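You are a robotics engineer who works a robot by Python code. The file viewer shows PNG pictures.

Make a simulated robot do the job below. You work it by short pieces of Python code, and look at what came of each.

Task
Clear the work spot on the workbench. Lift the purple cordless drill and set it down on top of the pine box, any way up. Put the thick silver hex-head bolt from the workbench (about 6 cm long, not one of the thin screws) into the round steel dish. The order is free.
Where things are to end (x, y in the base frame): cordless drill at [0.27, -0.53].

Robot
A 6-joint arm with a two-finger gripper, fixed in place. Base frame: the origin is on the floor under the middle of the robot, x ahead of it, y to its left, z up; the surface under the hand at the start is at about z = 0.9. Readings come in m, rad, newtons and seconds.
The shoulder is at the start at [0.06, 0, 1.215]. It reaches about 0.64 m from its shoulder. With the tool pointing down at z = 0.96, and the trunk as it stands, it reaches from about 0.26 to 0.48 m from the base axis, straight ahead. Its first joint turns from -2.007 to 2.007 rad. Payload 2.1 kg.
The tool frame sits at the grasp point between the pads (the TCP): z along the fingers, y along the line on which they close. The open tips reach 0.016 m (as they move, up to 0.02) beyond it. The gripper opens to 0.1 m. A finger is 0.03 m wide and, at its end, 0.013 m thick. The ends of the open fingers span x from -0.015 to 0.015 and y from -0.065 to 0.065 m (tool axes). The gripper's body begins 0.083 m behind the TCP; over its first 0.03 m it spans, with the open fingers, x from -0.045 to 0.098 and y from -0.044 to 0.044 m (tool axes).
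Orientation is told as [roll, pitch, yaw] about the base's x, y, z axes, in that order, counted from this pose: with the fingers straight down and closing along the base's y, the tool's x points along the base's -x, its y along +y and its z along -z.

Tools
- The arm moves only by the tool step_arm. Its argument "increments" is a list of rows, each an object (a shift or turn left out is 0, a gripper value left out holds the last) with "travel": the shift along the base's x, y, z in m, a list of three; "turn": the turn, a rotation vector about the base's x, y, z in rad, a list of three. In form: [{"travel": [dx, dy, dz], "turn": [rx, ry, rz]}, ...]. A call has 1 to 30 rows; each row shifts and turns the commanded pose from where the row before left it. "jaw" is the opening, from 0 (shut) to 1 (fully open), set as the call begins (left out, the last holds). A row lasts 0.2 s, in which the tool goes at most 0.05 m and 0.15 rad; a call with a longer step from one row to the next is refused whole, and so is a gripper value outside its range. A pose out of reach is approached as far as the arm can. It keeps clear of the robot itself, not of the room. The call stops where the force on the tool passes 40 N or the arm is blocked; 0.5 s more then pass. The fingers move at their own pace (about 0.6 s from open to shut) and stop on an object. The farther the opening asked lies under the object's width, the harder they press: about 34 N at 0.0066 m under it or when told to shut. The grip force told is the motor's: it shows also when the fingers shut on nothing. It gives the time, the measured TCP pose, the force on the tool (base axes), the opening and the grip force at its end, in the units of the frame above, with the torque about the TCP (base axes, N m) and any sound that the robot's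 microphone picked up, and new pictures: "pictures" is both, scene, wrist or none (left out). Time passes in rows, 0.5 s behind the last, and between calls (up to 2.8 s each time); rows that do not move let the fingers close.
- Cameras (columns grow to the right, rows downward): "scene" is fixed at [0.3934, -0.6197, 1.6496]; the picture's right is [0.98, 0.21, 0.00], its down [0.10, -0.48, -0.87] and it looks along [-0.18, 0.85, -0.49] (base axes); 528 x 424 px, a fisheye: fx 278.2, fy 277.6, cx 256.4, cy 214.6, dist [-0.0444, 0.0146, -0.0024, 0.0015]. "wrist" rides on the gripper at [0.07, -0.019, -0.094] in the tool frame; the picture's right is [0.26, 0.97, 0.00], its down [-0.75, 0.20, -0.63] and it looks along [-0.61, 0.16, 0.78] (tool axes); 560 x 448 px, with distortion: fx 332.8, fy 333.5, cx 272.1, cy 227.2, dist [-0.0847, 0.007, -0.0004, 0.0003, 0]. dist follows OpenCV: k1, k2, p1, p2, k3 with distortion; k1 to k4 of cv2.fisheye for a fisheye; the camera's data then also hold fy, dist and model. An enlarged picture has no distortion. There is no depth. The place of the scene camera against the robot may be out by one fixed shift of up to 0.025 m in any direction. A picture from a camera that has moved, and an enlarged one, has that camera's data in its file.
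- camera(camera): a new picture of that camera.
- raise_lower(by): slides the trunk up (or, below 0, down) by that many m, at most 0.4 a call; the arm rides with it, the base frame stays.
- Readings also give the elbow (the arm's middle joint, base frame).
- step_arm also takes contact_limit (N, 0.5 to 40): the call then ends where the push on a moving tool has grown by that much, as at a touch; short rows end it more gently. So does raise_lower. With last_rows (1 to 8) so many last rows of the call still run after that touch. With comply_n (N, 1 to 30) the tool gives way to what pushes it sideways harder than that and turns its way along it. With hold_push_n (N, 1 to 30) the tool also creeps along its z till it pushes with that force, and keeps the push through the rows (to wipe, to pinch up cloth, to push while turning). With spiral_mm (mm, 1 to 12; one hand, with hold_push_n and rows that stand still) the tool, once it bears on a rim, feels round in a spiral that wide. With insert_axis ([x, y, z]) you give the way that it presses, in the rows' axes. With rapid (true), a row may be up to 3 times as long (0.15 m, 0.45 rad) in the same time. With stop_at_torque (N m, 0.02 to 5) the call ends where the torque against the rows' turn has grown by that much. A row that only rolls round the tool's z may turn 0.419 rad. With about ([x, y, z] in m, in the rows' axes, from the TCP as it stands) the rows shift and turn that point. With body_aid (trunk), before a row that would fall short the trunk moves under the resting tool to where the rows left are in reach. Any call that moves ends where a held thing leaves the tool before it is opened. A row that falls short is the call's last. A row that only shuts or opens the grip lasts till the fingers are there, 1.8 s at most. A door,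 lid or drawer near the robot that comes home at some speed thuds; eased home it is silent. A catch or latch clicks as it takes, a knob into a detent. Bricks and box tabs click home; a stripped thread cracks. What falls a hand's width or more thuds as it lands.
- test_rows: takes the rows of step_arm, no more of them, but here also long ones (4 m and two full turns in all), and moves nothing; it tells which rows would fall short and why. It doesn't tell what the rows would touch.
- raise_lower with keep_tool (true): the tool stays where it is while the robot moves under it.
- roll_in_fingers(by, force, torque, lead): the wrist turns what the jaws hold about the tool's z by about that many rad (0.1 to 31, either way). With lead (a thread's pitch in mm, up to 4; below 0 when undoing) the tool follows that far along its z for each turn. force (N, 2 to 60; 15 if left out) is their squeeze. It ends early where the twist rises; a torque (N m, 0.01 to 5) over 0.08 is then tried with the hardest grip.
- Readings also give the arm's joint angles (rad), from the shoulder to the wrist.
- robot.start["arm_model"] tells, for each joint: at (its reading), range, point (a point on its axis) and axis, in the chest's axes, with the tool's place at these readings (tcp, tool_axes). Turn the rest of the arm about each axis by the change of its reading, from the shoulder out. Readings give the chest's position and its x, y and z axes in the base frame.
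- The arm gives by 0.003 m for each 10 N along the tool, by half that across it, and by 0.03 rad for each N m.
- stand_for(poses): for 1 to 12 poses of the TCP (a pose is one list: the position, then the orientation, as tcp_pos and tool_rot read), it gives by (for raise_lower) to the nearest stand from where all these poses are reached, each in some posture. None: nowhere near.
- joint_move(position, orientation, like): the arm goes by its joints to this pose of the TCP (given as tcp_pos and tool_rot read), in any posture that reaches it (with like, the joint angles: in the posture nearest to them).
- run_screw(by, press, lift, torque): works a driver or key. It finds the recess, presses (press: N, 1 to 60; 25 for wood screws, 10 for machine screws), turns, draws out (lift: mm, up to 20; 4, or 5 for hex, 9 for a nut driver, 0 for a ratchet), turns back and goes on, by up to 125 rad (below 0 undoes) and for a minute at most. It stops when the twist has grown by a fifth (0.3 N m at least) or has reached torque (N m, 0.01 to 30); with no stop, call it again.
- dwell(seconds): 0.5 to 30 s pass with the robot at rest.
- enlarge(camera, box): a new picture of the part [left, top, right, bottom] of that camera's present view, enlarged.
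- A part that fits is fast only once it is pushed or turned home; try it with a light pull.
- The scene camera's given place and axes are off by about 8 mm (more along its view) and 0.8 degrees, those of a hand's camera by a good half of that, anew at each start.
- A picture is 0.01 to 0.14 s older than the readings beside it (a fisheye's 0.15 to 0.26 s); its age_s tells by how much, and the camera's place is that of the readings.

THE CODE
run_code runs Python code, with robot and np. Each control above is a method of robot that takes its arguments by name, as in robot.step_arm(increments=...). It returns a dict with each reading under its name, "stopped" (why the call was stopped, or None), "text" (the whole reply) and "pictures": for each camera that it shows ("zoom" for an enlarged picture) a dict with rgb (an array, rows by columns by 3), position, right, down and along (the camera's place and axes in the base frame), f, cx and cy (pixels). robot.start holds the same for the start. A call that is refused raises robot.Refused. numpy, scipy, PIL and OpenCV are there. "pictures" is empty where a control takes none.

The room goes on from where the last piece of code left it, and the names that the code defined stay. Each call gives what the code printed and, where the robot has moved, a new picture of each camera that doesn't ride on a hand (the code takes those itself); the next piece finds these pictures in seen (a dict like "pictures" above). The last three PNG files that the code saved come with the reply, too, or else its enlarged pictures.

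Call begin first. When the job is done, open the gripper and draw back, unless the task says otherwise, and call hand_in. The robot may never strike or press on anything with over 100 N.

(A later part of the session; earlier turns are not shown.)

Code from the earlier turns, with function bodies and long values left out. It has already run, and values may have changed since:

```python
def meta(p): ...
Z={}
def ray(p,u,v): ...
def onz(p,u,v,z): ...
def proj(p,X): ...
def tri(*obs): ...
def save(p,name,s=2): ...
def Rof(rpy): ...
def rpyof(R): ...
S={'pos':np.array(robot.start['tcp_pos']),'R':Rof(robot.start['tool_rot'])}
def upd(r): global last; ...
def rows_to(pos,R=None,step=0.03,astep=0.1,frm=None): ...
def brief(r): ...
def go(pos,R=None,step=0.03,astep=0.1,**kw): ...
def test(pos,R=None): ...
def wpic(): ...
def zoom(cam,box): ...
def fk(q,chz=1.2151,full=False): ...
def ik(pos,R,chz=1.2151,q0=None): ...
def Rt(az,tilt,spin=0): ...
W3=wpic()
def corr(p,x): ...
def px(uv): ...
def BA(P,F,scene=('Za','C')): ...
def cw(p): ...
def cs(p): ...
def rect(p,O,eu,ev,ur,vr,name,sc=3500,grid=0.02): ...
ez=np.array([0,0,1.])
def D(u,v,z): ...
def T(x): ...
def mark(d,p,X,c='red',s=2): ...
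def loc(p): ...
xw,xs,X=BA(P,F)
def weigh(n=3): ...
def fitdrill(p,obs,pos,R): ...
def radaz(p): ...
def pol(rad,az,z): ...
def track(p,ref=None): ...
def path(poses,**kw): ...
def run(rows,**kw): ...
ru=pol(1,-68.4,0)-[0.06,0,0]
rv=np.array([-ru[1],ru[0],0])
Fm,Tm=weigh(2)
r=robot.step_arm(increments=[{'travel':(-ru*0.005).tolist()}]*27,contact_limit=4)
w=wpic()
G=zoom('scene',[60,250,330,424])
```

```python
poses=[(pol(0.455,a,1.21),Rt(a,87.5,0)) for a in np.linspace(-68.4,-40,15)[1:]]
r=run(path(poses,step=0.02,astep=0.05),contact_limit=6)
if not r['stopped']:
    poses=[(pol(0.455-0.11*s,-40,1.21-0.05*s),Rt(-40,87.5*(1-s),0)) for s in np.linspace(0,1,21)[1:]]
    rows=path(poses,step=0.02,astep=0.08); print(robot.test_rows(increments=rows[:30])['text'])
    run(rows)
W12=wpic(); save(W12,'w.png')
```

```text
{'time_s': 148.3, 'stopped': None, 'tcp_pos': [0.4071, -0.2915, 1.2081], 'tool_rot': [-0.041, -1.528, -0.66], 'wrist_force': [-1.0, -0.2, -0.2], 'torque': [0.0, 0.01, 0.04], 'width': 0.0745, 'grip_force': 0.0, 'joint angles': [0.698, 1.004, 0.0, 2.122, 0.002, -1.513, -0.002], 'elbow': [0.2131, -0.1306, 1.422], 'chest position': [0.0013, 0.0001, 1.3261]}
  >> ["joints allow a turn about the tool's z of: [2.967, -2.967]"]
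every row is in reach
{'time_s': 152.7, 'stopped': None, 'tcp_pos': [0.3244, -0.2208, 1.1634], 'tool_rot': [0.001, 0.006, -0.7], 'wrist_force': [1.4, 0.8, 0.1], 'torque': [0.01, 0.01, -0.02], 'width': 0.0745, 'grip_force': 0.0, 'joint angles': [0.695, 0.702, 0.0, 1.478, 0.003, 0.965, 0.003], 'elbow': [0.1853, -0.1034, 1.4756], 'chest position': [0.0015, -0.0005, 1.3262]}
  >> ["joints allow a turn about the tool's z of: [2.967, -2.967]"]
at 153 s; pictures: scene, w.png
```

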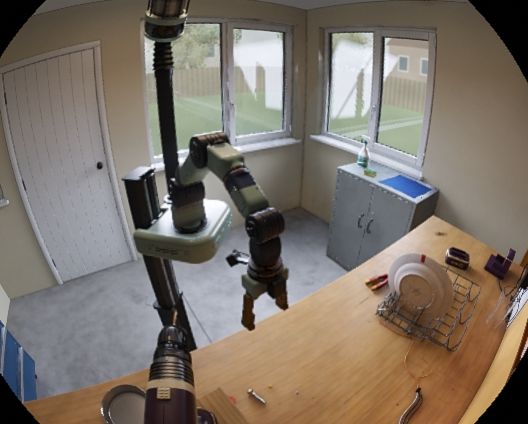

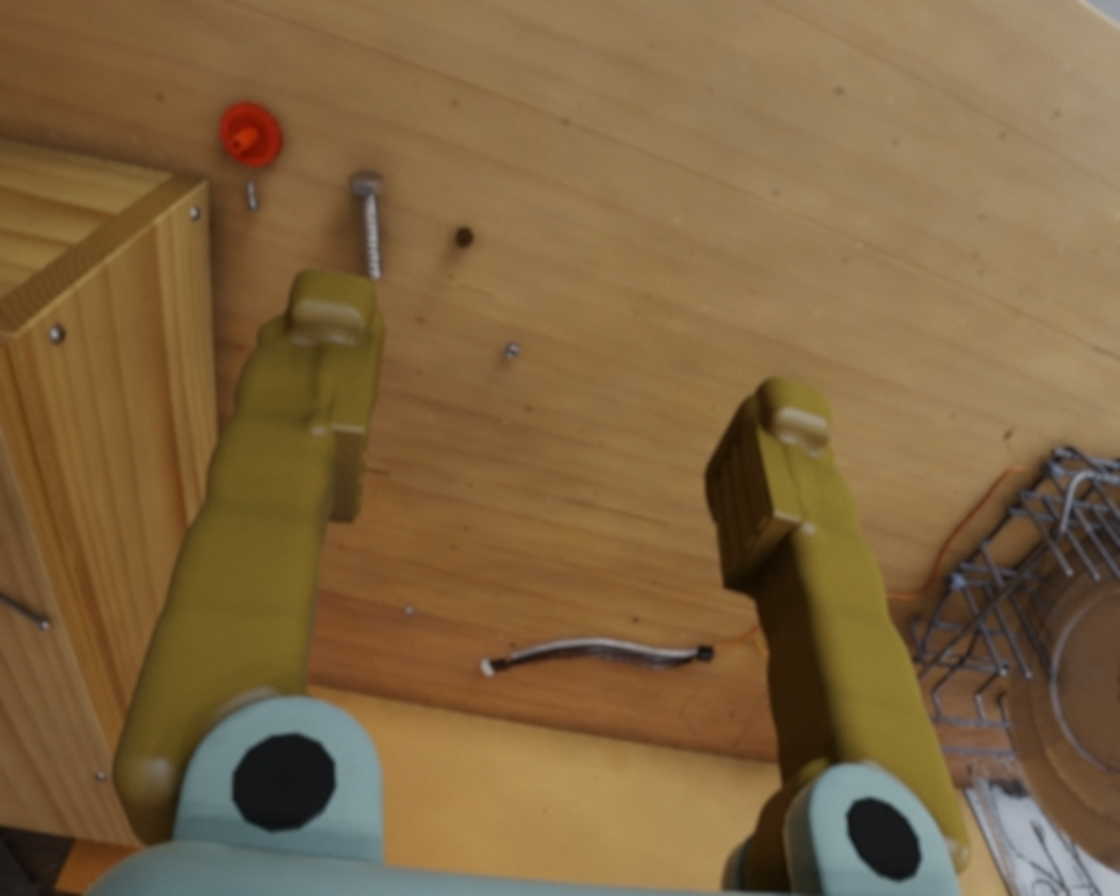

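```python
bh,bt=X['bh'].copy(),X['bt'].copy()
bd=bt-bh;baz=np.degrees(np.arctan2(bd[1],bd[0]));bu=np.array([np.cos(np.radians(baz)),np.sin(np.radians(baz)),0]);bv=np.array([-bu[1],bu[0],0])
bg=bh+0.023*bu;print(baz,bg,np.linalg.norm(bd))
r=robot.raise_lower(by=-0.145);upd(r);brief(r)
Rb=Rt(baz,3,0)
print(ik(np.r_[bg[:2],0.921],Rb,1.18),ik(np.r_[bg[:2],0.98],Rb,1.18))
go(np.r_[bg[:2],0.975],Rb,step=0.012,jaw=0.36,contact_limit=6)
W13=wpic(); save(W13,'w.png')
O=np.r_[bg[:2],0.907]
rect(cw(W13),O,bu,bv,(-0.06,0.06),(-0.06,0.06),'r.png',sc=7000,grid=0.01)
G=zoom('scene',[225,350,299,424]); 
rect(cs(G),O,bu,bv,(-0.06,0.06),(-0.06,0.06),'r2.png',sc=7000,grid=0.01)
```

```text
-29.295462070451276 [ 0.32817262 -0.32849736  0.90950462] 0.053122052358290345
{'time_s': 155.0, 'stopped': None, 'tcp_pos': [0.3259, -0.2194, 1.0184], 'tool_rot': [0.001, 0.004, -0.7], 'wrist_force': [0.1, -0.2, 0.1], 'torque': [0.0, -0.01, -0.01], 'width': 0.0745, 'grip_force': 0.0, 'joint angles': [0.695, 0.702, 0.0, 1.485, 0.003, 0.96, 0.003], 'elbow': [0.1862, -0.103, 1.3281], 'chest position': [-0.001, 0.0004, 1.1824]}
(array([ 0.896,  1.329,  0.   ,  0.701,  0.023,  1.063, -0.396]), 0.0) (array([ 0.896,  1.172,  0.   ,  0.732,  0.021,  1.189, -0.393]), 0.0)
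{'time_s': 160.1, 'stopped': None, 'tcp_pos': [0.327, -0.3278, 0.9745], 'tool_rot': [0.004, -0.053, -0.513], 'wrist_force': [0.5, -0.5, 0.1], 'torque': [-0.03, 0.02, 0.01], 'width': 0.0354, 'grip_force': 0.1, 'joint angles': [0.901, 1.182, 0.0, 0.754, 0.026, 1.157, -0.4], 'elbow': [0.1916, -0.1701, 1.2391], 'chest position': [-0.0008, 0.0003, 1.1825]}
  >> ["joints allow a turn about the tool's z of: [3.316, -2.618]"]
at 160 s; pictures: scene, w.png, r.png, r2.png
```

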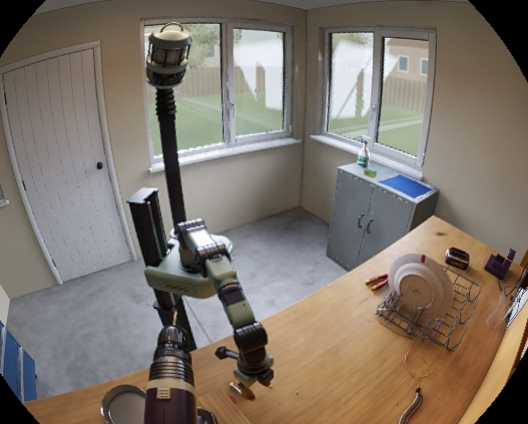

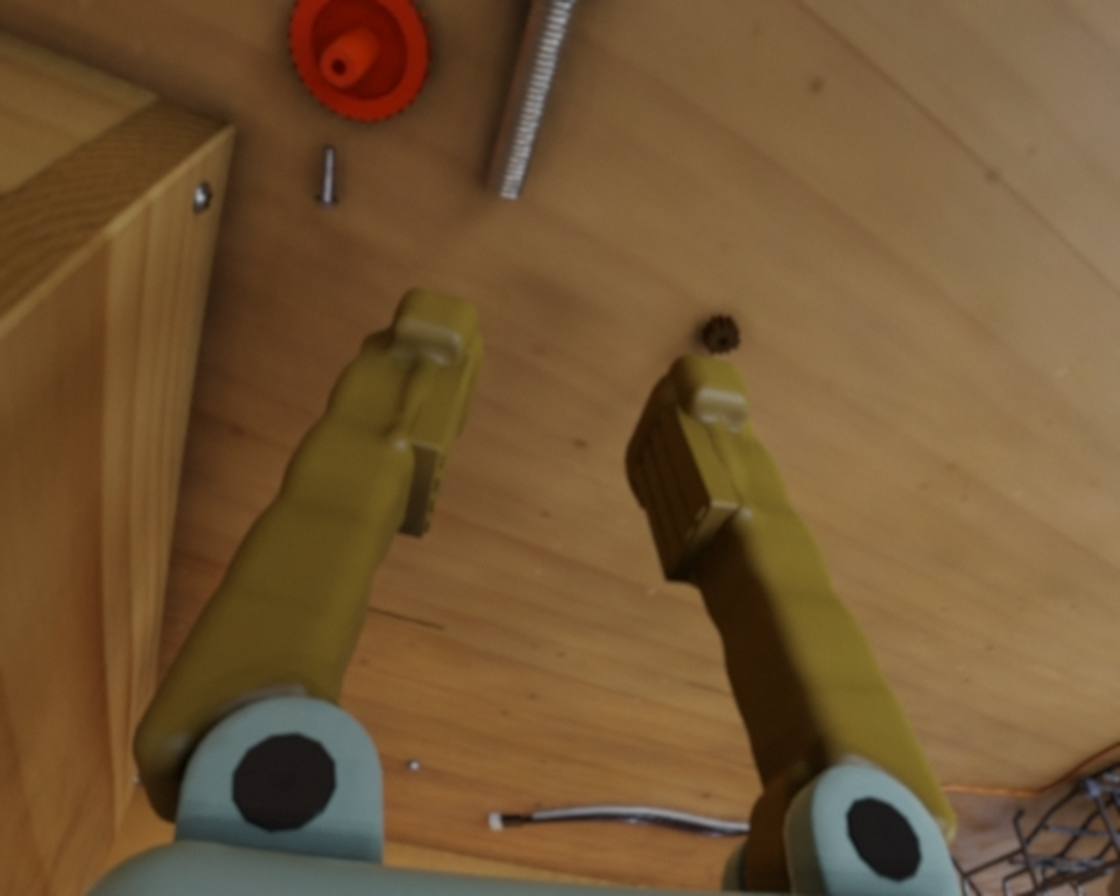

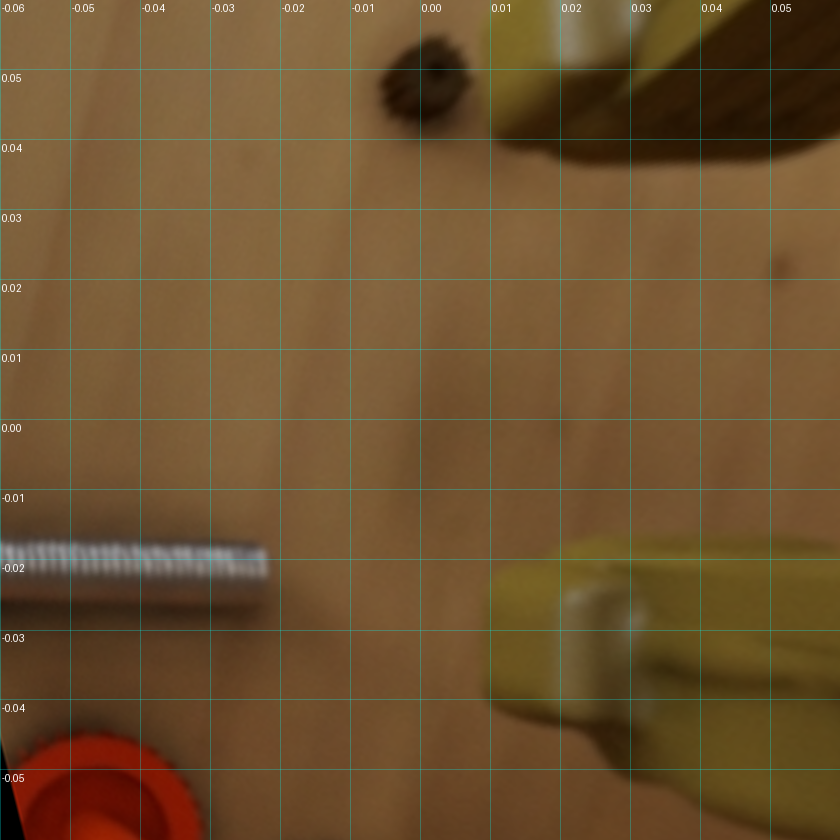

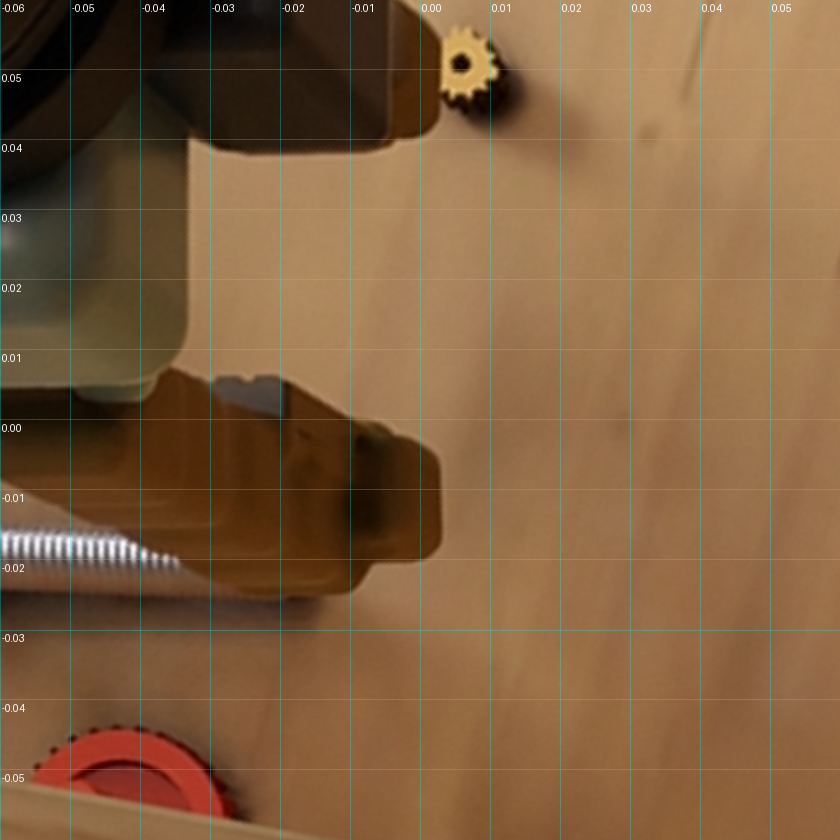

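```python
for nm,p_,uv in [('W12 head',W12,(367,185)),('W12 tip',W12,(374,278)),('W12 red',W12,(251,135)),('W13 tip',W13,(505,195)),('W13 red',W13,(360,50))]:
    print(nm,onz(cw(p_),*px(uv),0.906).round(4))
go(np.r_[(bg-0.075*bu+0.02*bv)[:2],1.0],Rb,step=0.012,contact_limit=6)
W14=wpic(); save(W14,'w.png')
rect(cw(W14),O,bu,bv,(-0.12,0.04),(-0.09,0.06),'r.png',sc=6000,grid=0.01)
G=zoom('scene',[205,350,279,424]); save(G,'g.png')
```

```text
W12 head [ 0.3088 -0.3191  0.906 ]
W12 tip [ 0.3551 -0.3449  0.906 ]
W12 red [ 0.2606 -0.3588  0.906 ]
W13 tip [ 0.2987 -0.3362  0.906 ]
W13 red [ 0.2586 -0.3584  0.906 ]
{'time_s': 163.8, 'stopped': None, 'tcp_pos': [0.2715, -0.2774, 1.0006], 'tool_rot': [0.003, -0.055, -0.513], 'wrist_force': [-0.1, 0.0, -0.1], 'torque': [0.0, 0.01, -0.01], 'width': 0.0354, 'grip_force': 0.0, 'joint angles': [0.935, 0.717, 0.0, 1.56, 0.037, 0.815, -0.447], 'elbow': [0.1583, -0.136, 1.325], 'chest position': [-0.001, 0.0005, 1.1825]}
  >> ["joints allow a turn about the tool's z of: [3.316, -2.443]"]
at 164 s; pictures: scene, w.png, r.png, g.png
```

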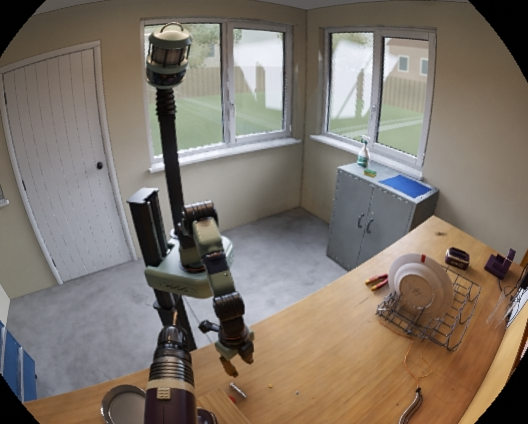

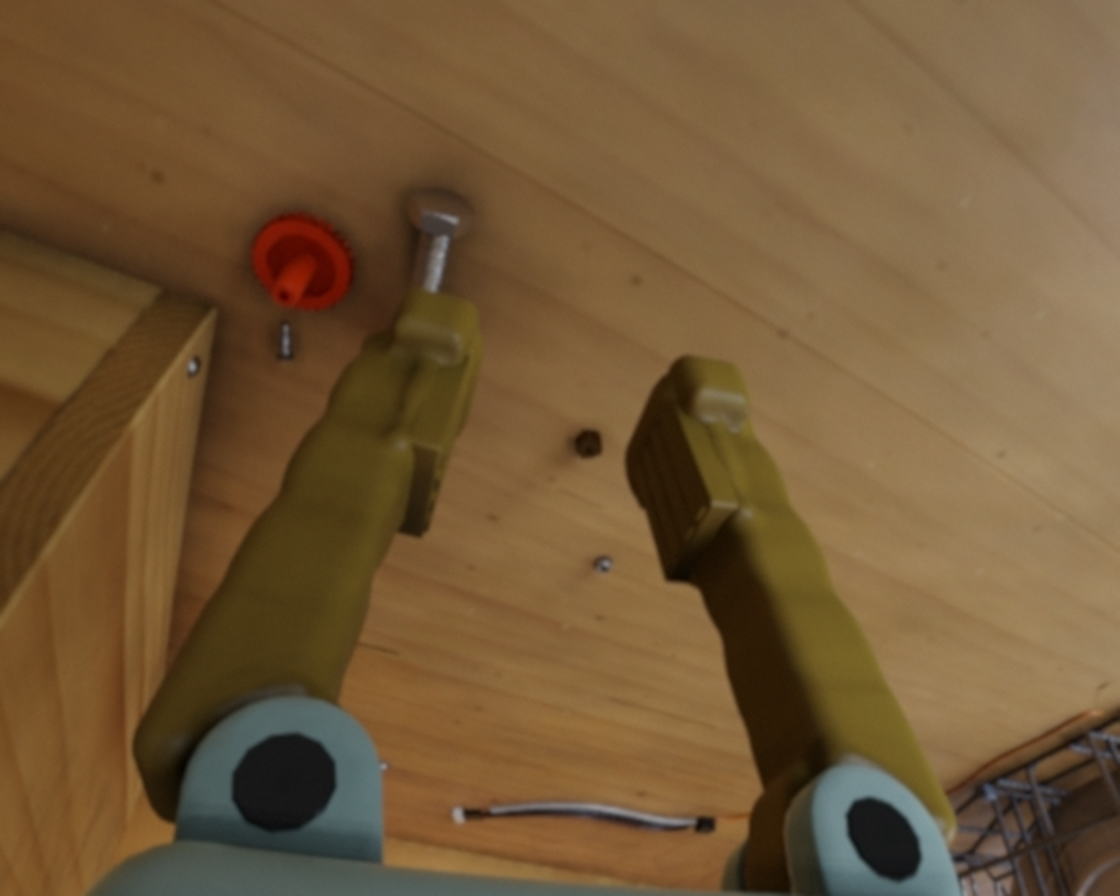

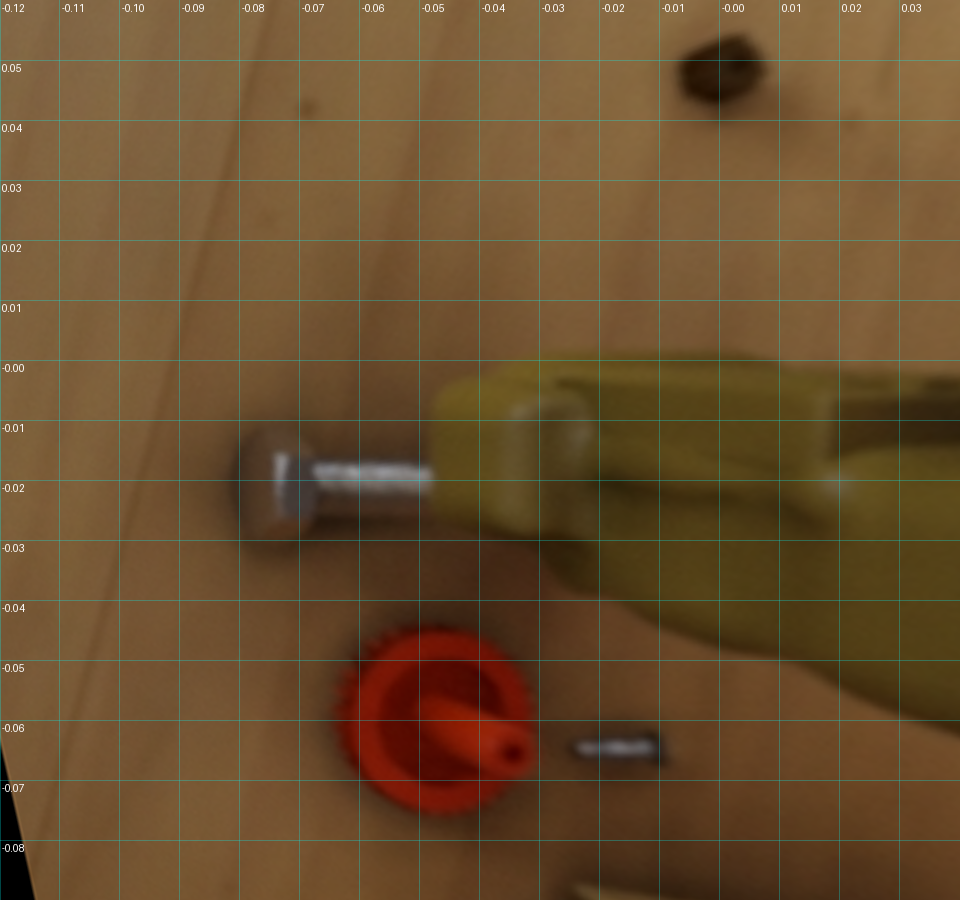

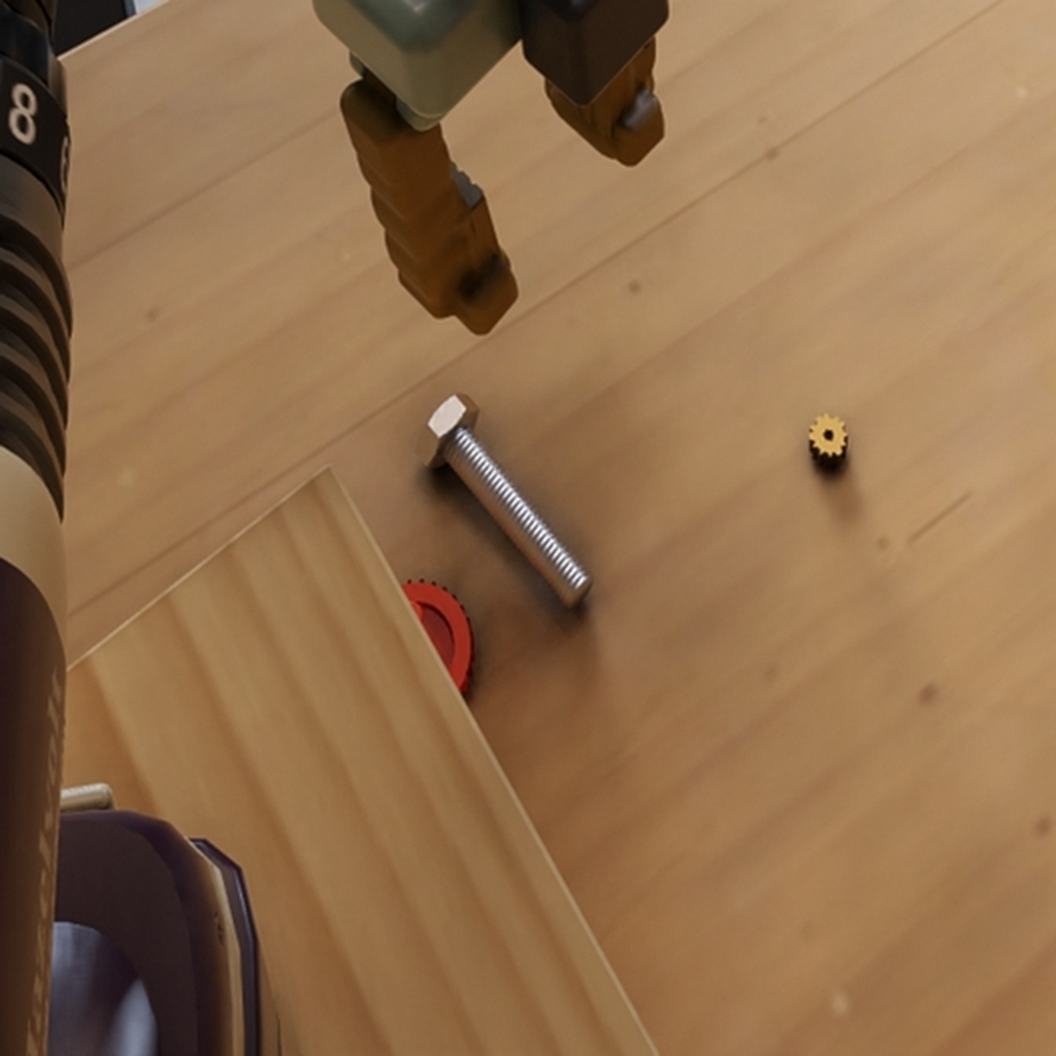

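```python
O2=O-0.051*bu-0.021*bv;print(O2)
Rb=Rt(baz-0.7,0,0)
go(np.r_[O2[:2],0.955],Rb,step=0.008,jaw=0.21,contact_limit=5)
W15=wpic(); save(W15,'w.png')
rect(cw(W15),O2,bu,bv,(-0.05,0.05),(-0.05,0.04),'r.png',sc=9000,grid=0.01)
print((S['pos']-O2)@bu,(S['pos']-O2)@bv)
G=zoom('scene',[205,350,279,424]); save(G,'g.png')
```

```text
[ 0.27341953 -0.32185664  0.907     ]
{'time_s': 167.0, 'stopped': None, 'tcp_pos': [0.2749, -0.3217, 0.9553], 'tool_rot': [-0.004, 0.001, -0.52], 'wrist_force': [-1.0, 0.0, -0.3], 'torque': [0.01, 0.0, 0.02], 'width': 0.0206, 'grip_force': 0.0, 'joint angles': [0.979, 1.045, 0.0, 1.143, -0.003, 0.953, -0.457], 'elbow': [0.1743, -0.1681, 1.2697], 'chest position': [-0.0009, 0.0004, 1.1825]}
  >> ["joints allow a turn about the tool's z of: [3.316, -2.443]"]
0.0012144797184868348 0.0008610218257091172
at 167 s; pictures: scene, w.png, r.png, g.png
```

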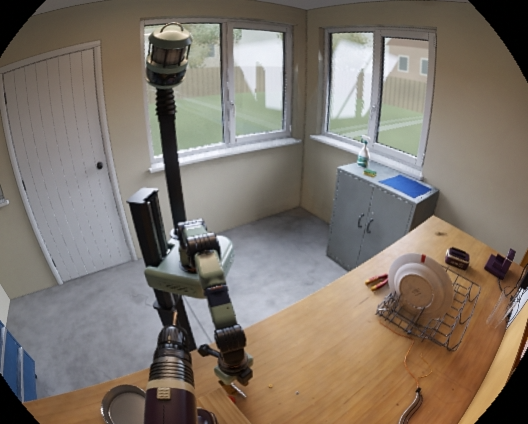

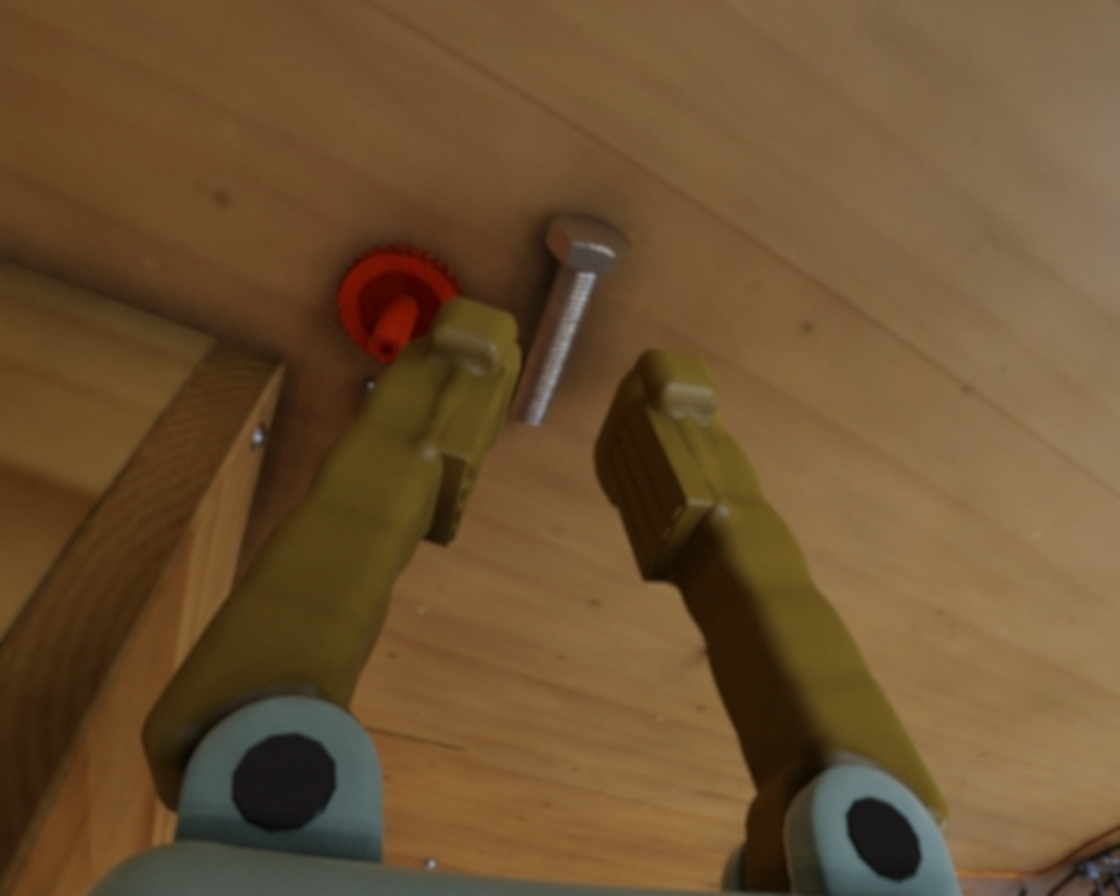

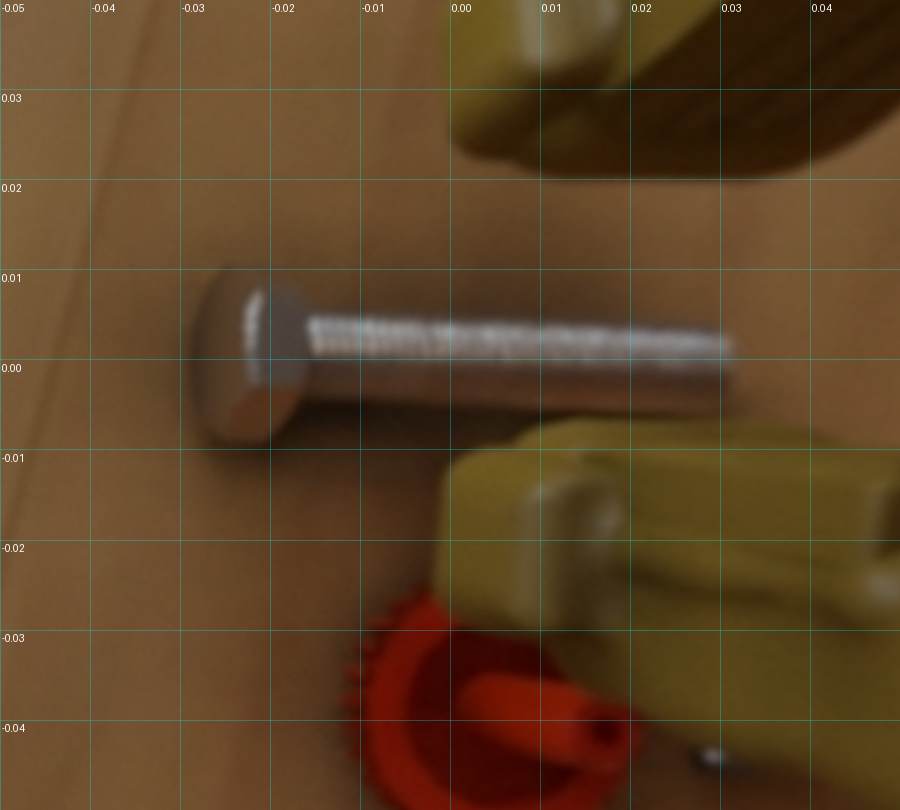

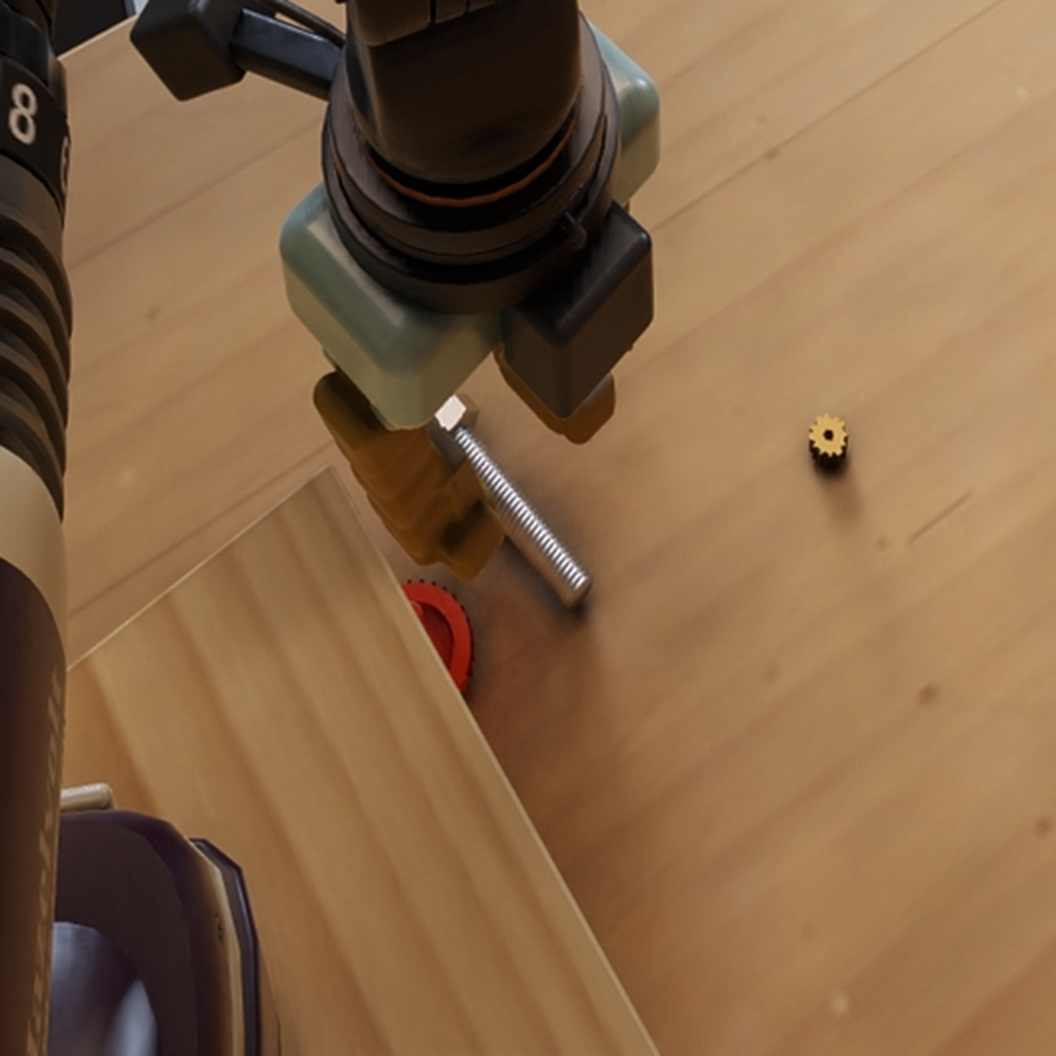

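```python
r=robot.step_arm(increments=[{'travel':[0,0,-0.003]}]*8,contact_limit=3);upd(r);brief(r)
print((S['pos']-O2)@bu,(S['pos']-O2)@bv)
W16=wpic(); save(W16,'w.png')
rect(cw(W16),O2+0.003*ez,bu,bv,(-0.05,0.05),(-0.05,0.04),'r.png',sc=9000,grid=0.01)
G=zoom('scene',[215,370,265,420]); save(G,'g.png')
```

```text
{'time_s': 169.0, 'stopped': None, 'tcp_pos': [0.2744, -0.3203, 0.9289], 'tool_rot': [-0.004, 0.001, -0.52], 'wrist_force': [-0.4, -0.6, 0.4], 'torque': [-0.01, 0.01, 0.01], 'width': 0.0206, 'grip_force': 0.1, 'joint angles': [0.981, 1.115, 0.0, 1.131, -0.005, 0.894, -0.457], 'elbow': [0.1755, -0.1722, 1.2516], 'chest position': [-0.0008, 0.0003, 1.1825]}
  >> ["joints allow a turn about the tool's z of: [3.491, -2.443]"]
9.338697060338658e-05 0.0018373163768785757
at 169 s; pictures: scene, w.png, r.png, g.png
```

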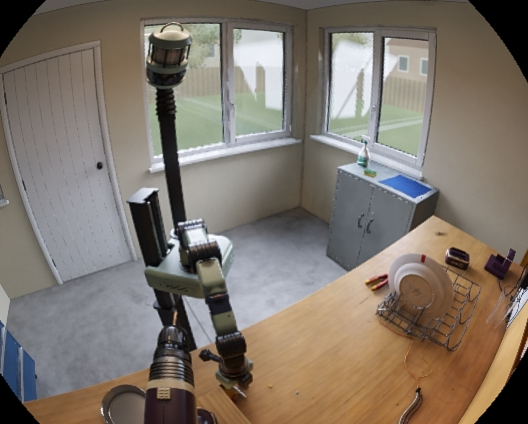

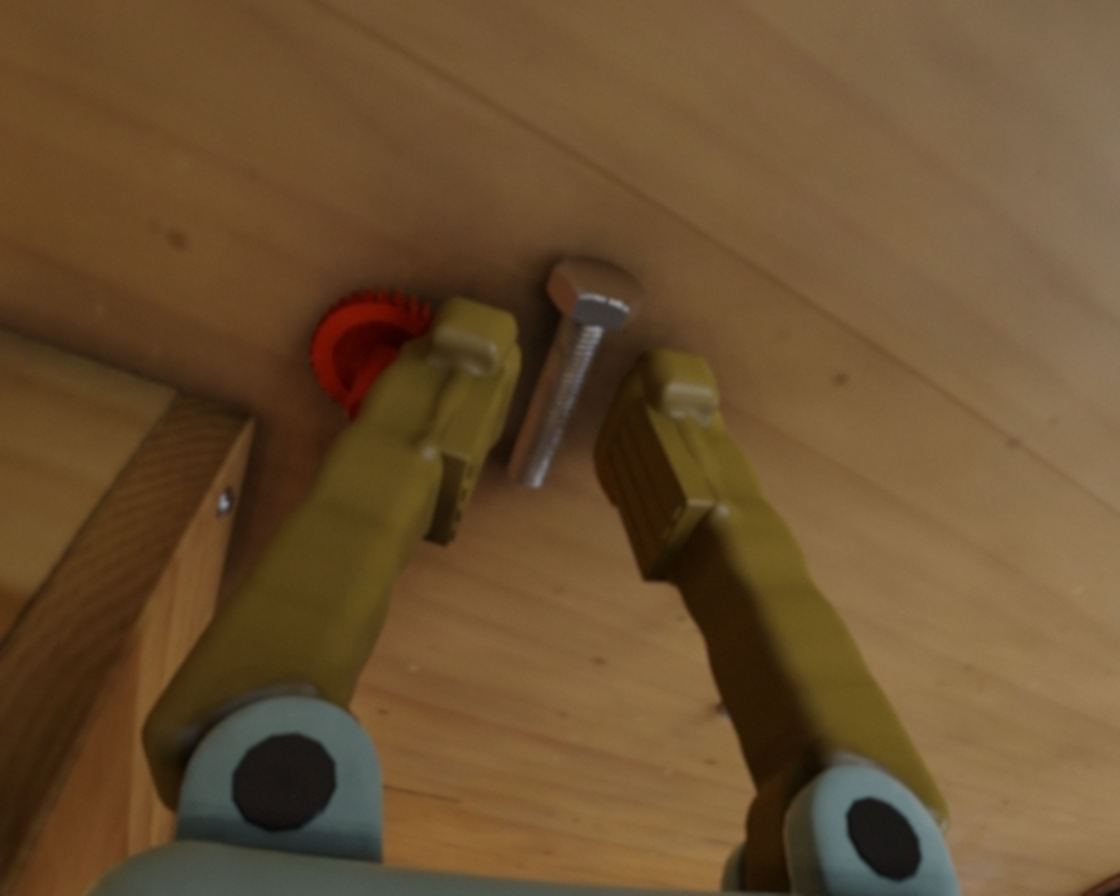

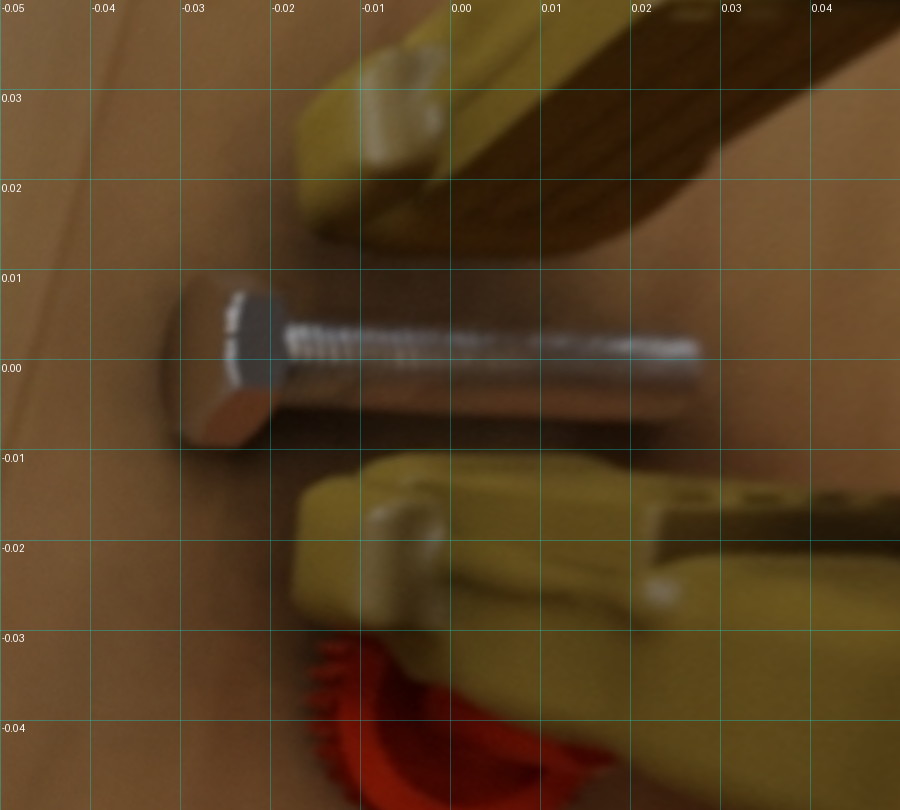

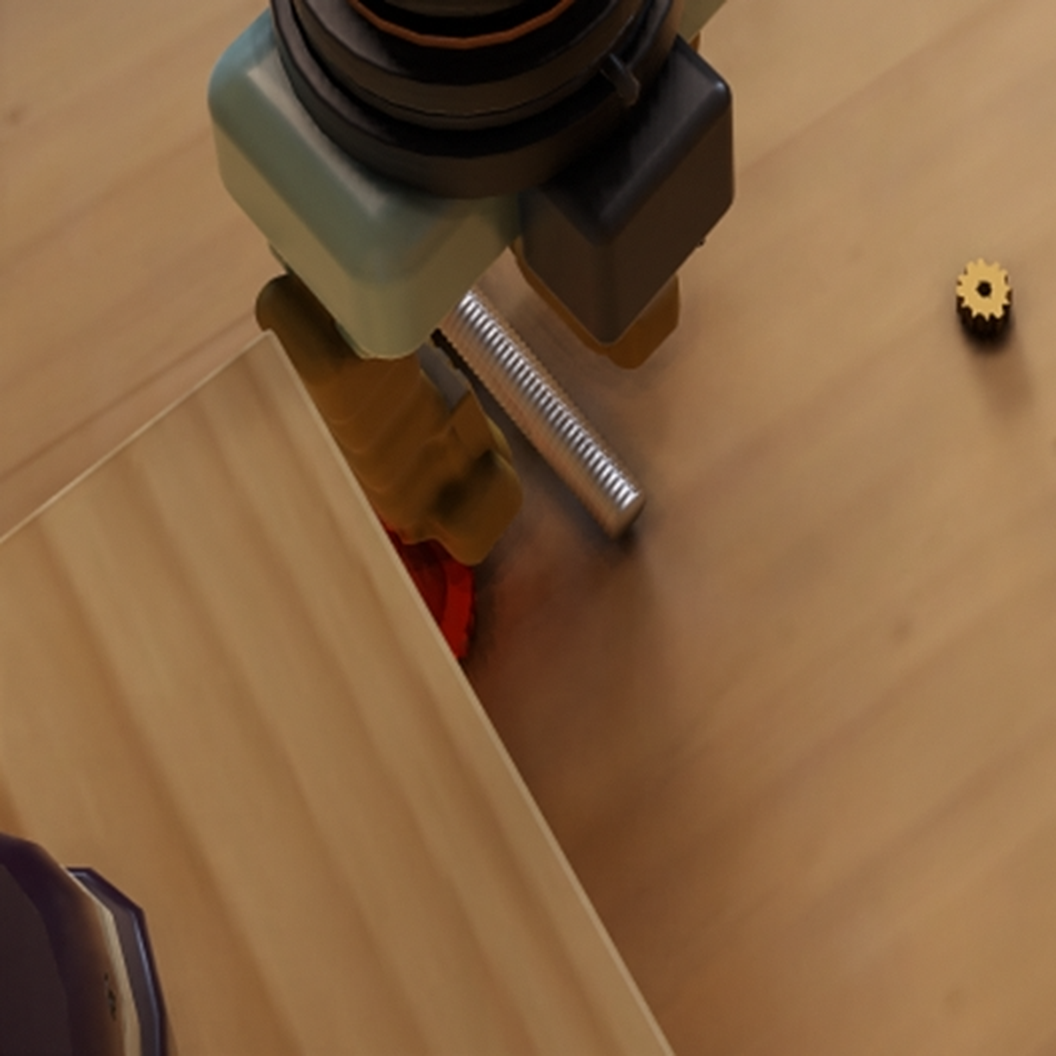

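```python
r=robot.step_arm(increments=[{}]*3,jaw=0.17);upd(r)
r=robot.step_arm(increments=[{'travel':[0,0,-0.001]}]*7,contact_limit=3);upd(r);brief(r)
print((S['pos']-O2)@bu,(S['pos']-O2)@bv)
w=wpic(); save(w,'w0.png')
if not r['stopped']:
    r=robot.step_arm(increments=[{}]*5,jaw=0.0);upd(r);brief(r)
w=wpic(); save(w,'w.png')
```

```text
{'time_s': 171.6, 'stopped': None, 'tcp_pos': [0.2732, -0.3199, 0.9236], 'tool_rot': [-0.004, 0.001, -0.52], 'wrist_force': [0.2, -1.4, -0.3], 'torque': [0.02, 0.01, 0.0], 'width': 0.0162, 'grip_force': 0.0, 'joint angles': [0.979, 1.131, 0.0, 1.133, -0.005, 0.876, -0.456], 'elbow': [0.1768, -0.1748, 1.2471], 'chest position': [-0.0009, 0.0003, 1.1825]}
  >> ["joints allow a turn about the tool's z of: [3.316, -2.443]"]
-0.0011488680173040737 0.0015989835318509758
{'time_s': 173.2, 'stopped': None, 'tcp_pos': [0.2732, -0.3199, 0.9237], 'tool_rot': [-0.004, 0.001, -0.52], 'wrist_force': [-0.3, 0.3, 1.0], 'torque': [0.03, 0.02, -0.01], 'width': 0.0069, 'grip_force': 33.1, 'joint angles': [0.979, 1.131, 0.0, 1.131, -0.005, 0.878, -0.456], 'elbow': [0.1768, -0.1748, 1.2471], 'chest position': [-0.0009, 0.0004, 1.1825]}
  >> ['mean force: [0.01, -0.06, 0.55]', "joints allow a turn about the tool's z of: [3.316, -2.443]"]
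at 173 s; pictures: scene, w0.png, w.png
```

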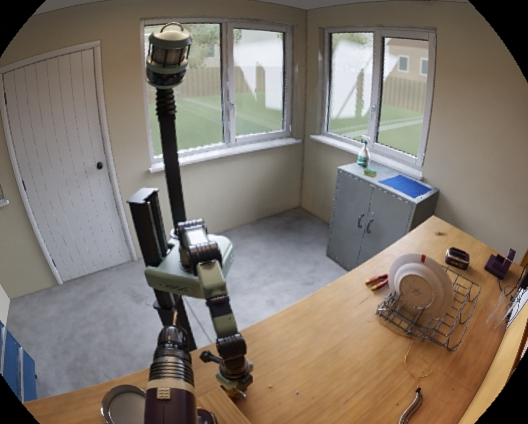

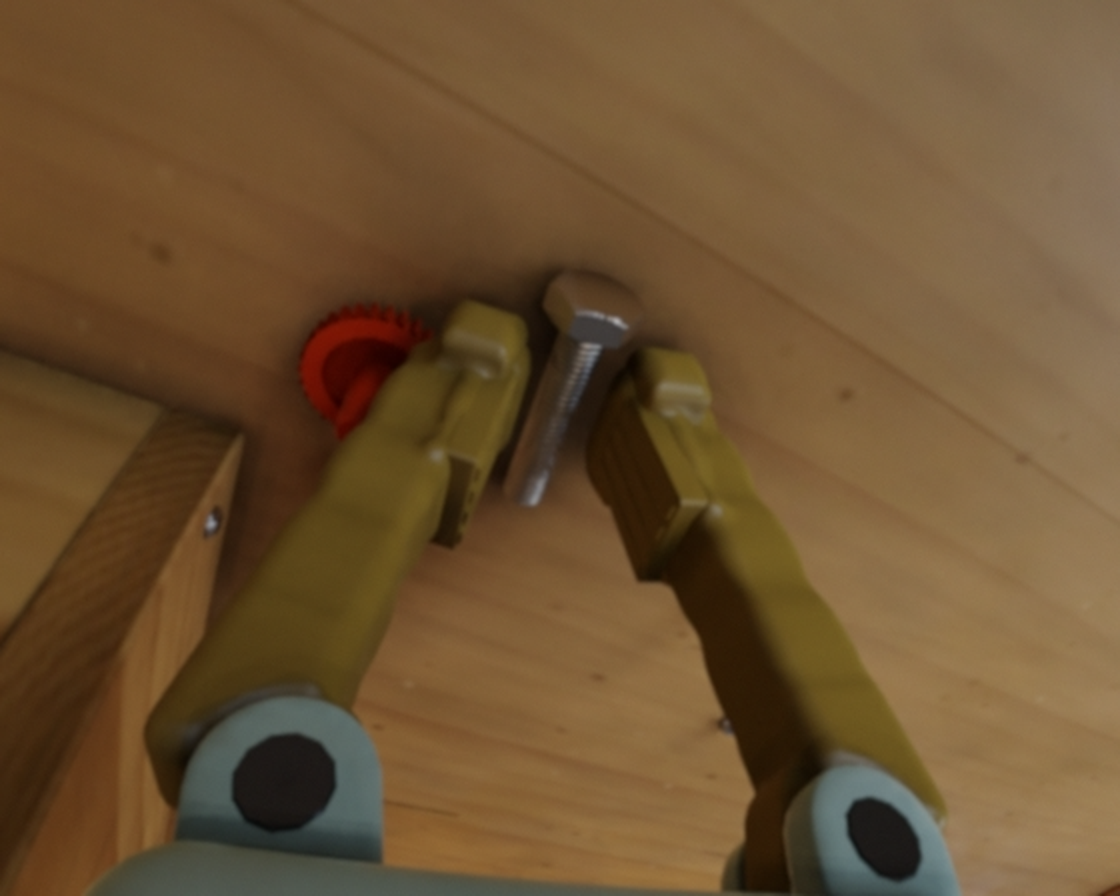

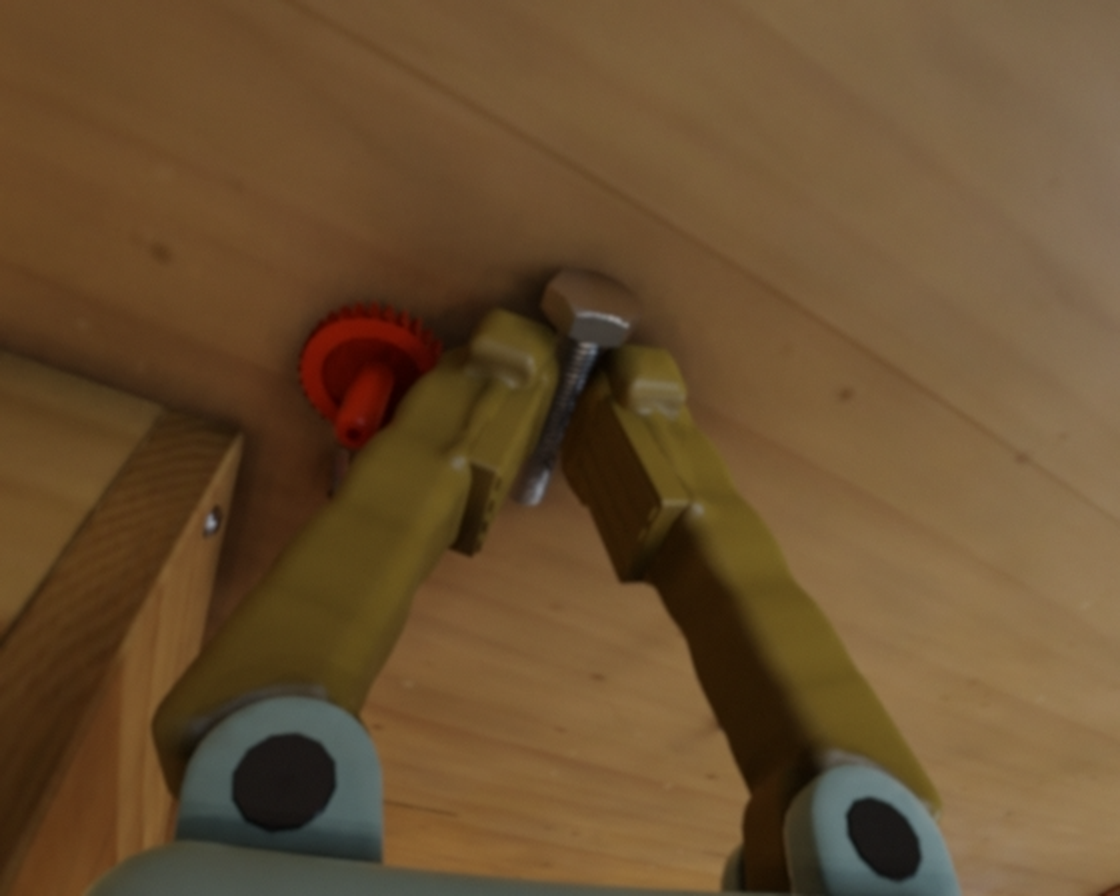

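```python
r=robot.step_arm(increments=[{}]*3,jaw=0.16);upd(r)
r=robot.step_arm(increments=[{'travel':[0,0,-0.0005]}]*10,contact_limit=2.5);upd(r);brief(r)
r=robot.dwell(seconds=0.6);upd(r);brief(r)
```

```text
{'time_s': 176.7, 'stopped': None, 'tcp_pos': [0.2753, -0.3208, 0.9177], 'tool_rot': [-0.004, 0.001, -0.52], 'wrist_force': [1.0, 0.0, 0.6], 'torque': [0.01, -0.05, 0.03], 'width': 0.0159, 'grip_force': 0.0, 'joint angles': [0.981, 1.154, 0.0, 1.108, -0.005, 0.878, -0.457], 'elbow': [0.1766, -0.178, 1.2444], 'chest position': [-0.001, 0.0004, 1.1825]}
  >> ["joints allow a turn about the tool's z of: [3.491, -2.443]"]
{'time_s': 177.3, 'stopped': None, 'tcp_pos': [0.2754, -0.3208, 0.9177], 'tool_rot': [-0.004, 0.001, -0.52], 'wrist_force': [1.0, -0.6, 0.5], 'torque': [-0.02, 0.03, -0.03], 'width': 0.0159, 'grip_force': 0.1, 'joint angles': [0.981, 1.154, 0.0, 1.108, -0.005, 0.878, -0.457], 'elbow': [0.1766, -0.178, 1.2444], 'chest position': [-0.0009, 0.0004, 1.1825]}
  >> ['mean force: [-0.18, 0.02, 0.07]']
at 177 s; pictures: scene
```

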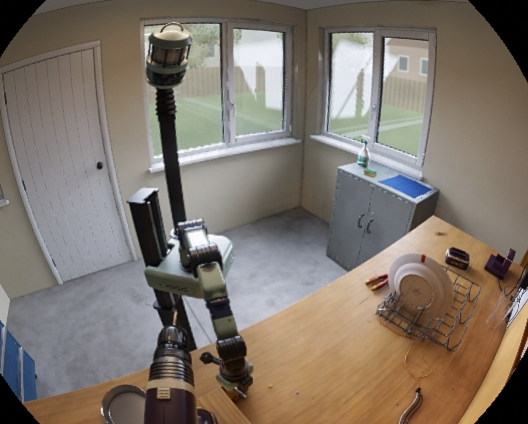

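```python
r=robot.step_arm(increments=[{}]*5,jaw=0.0);upd(r);brief(r)
w=wpic(); save(w,'w0.png')
r=robot.step_arm(increments=[{'travel':[0,0,0.003]}]*4+[{'travel':[0,0,0.007]}]*6);upd(r);brief(r)
w=wpic(); save(w,'w.png')
# dish rim from the scene zoom
rim=[(545,335),(630,365),(673,470),(660,570),(620,680),(500,822),(400,880),(300,908),(220,870),(183,750),(210,630),(280,510),(380,405),(470,352)]
base=[(545,406),(620,430),(657,510),(400,480),(310,590),(265,690),(260,770),(290,850),(350,877)]
def circ(pts):
    A=np.c_[2*pts[:,0],2*pts[:,1],np.ones(len(pts))];b=(pts[:,:2]**2).sum(1);c=np.linalg.lstsq(A,b,rcond=None)[0]
    rr=np.sqrt(c[2]+c[0]**2+c[1]**2);return c[:2].round(4),rr.round(4),np.std(np.linalg.norm(pts[:,:2]-c[:2],axis=1)).round(4)
Zb=cs(Z['b'])
print('base',circ(np.array([onz(Zb,*px(q),0.902) for q in base])))
for z in (0.92,0.93,0.94): print('rim',z,circ(np.array([onz(Zb,*px(q),z) for q in rim])))
print('c2',onz(Zb,*px((504,778)),1.09))
print('dish from W3',onz(cw(W3),*px((398,711)),0.925))
```

```text
{'time_s': 178.9, 'stopped': None, 'tcp_pos': [0.2754, -0.3209, 0.9176], 'tool_rot': [-0.004, 0.001, -0.52], 'wrist_force': [-0.6, -0.1, 0.4], 'torque': [0.03, 0.01, -0.02], 'width': 0.0094, 'grip_force': 33.6, 'joint angles': [0.981, 1.154, 0.0, 1.108, -0.005, 0.878, -0.457], 'elbow': [0.1766, -0.178, 1.2444], 'chest position': [-0.0009, 0.0004, 1.1825]}
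  >> ['mean force: [-0.01, -0.11, 0.09]', "joints allow a turn about the tool's z of: [3.491, -2.443]"]
{'time_s': 181.4, 'stopped': None, 'tcp_pos': [0.2735, -0.3211, 0.9732], 'tool_rot': [-0.005, 0.001, -0.52], 'wrist_force': [-0.4, 0.0, -0.7], 'torque': [0.03, 0.0, 0.04], 'width': 0.0094, 'grip_force': 33.7, 'joint angles': [0.983, 1.0, 0.0, 1.138, -0.005, 1.002, -0.459], 'elbow': [0.1697, -0.167, 1.2745], 'chest position': [-0.0009, 0.0004, 1.1825]}
  >> ["joints allow a turn about the tool's z of: [3.491, -2.443]"]
base (array([ 0.0132, -0.4916]), np.float64(0.0636), np.float64(0.0005))
rim 0.92 (array([ 0.0075, -0.4888]), np.float64(0.0769), np.float64(0.0008))
rim 0.93 (array([ 0.0129, -0.4905]), np.float64(0.0759), np.float64(0.0008))
rim 0.94 (array([ 0.0183, -0.4922]), np.float64(0.0748), np.float64(0.0008))
c2 [ 0.14217447 -0.54485789  1.09      ]
dish from W3 [ 0.00279025 -0.51248803  0.925     ]
at 181 s; pictures: scene, w0.png, w.png
```

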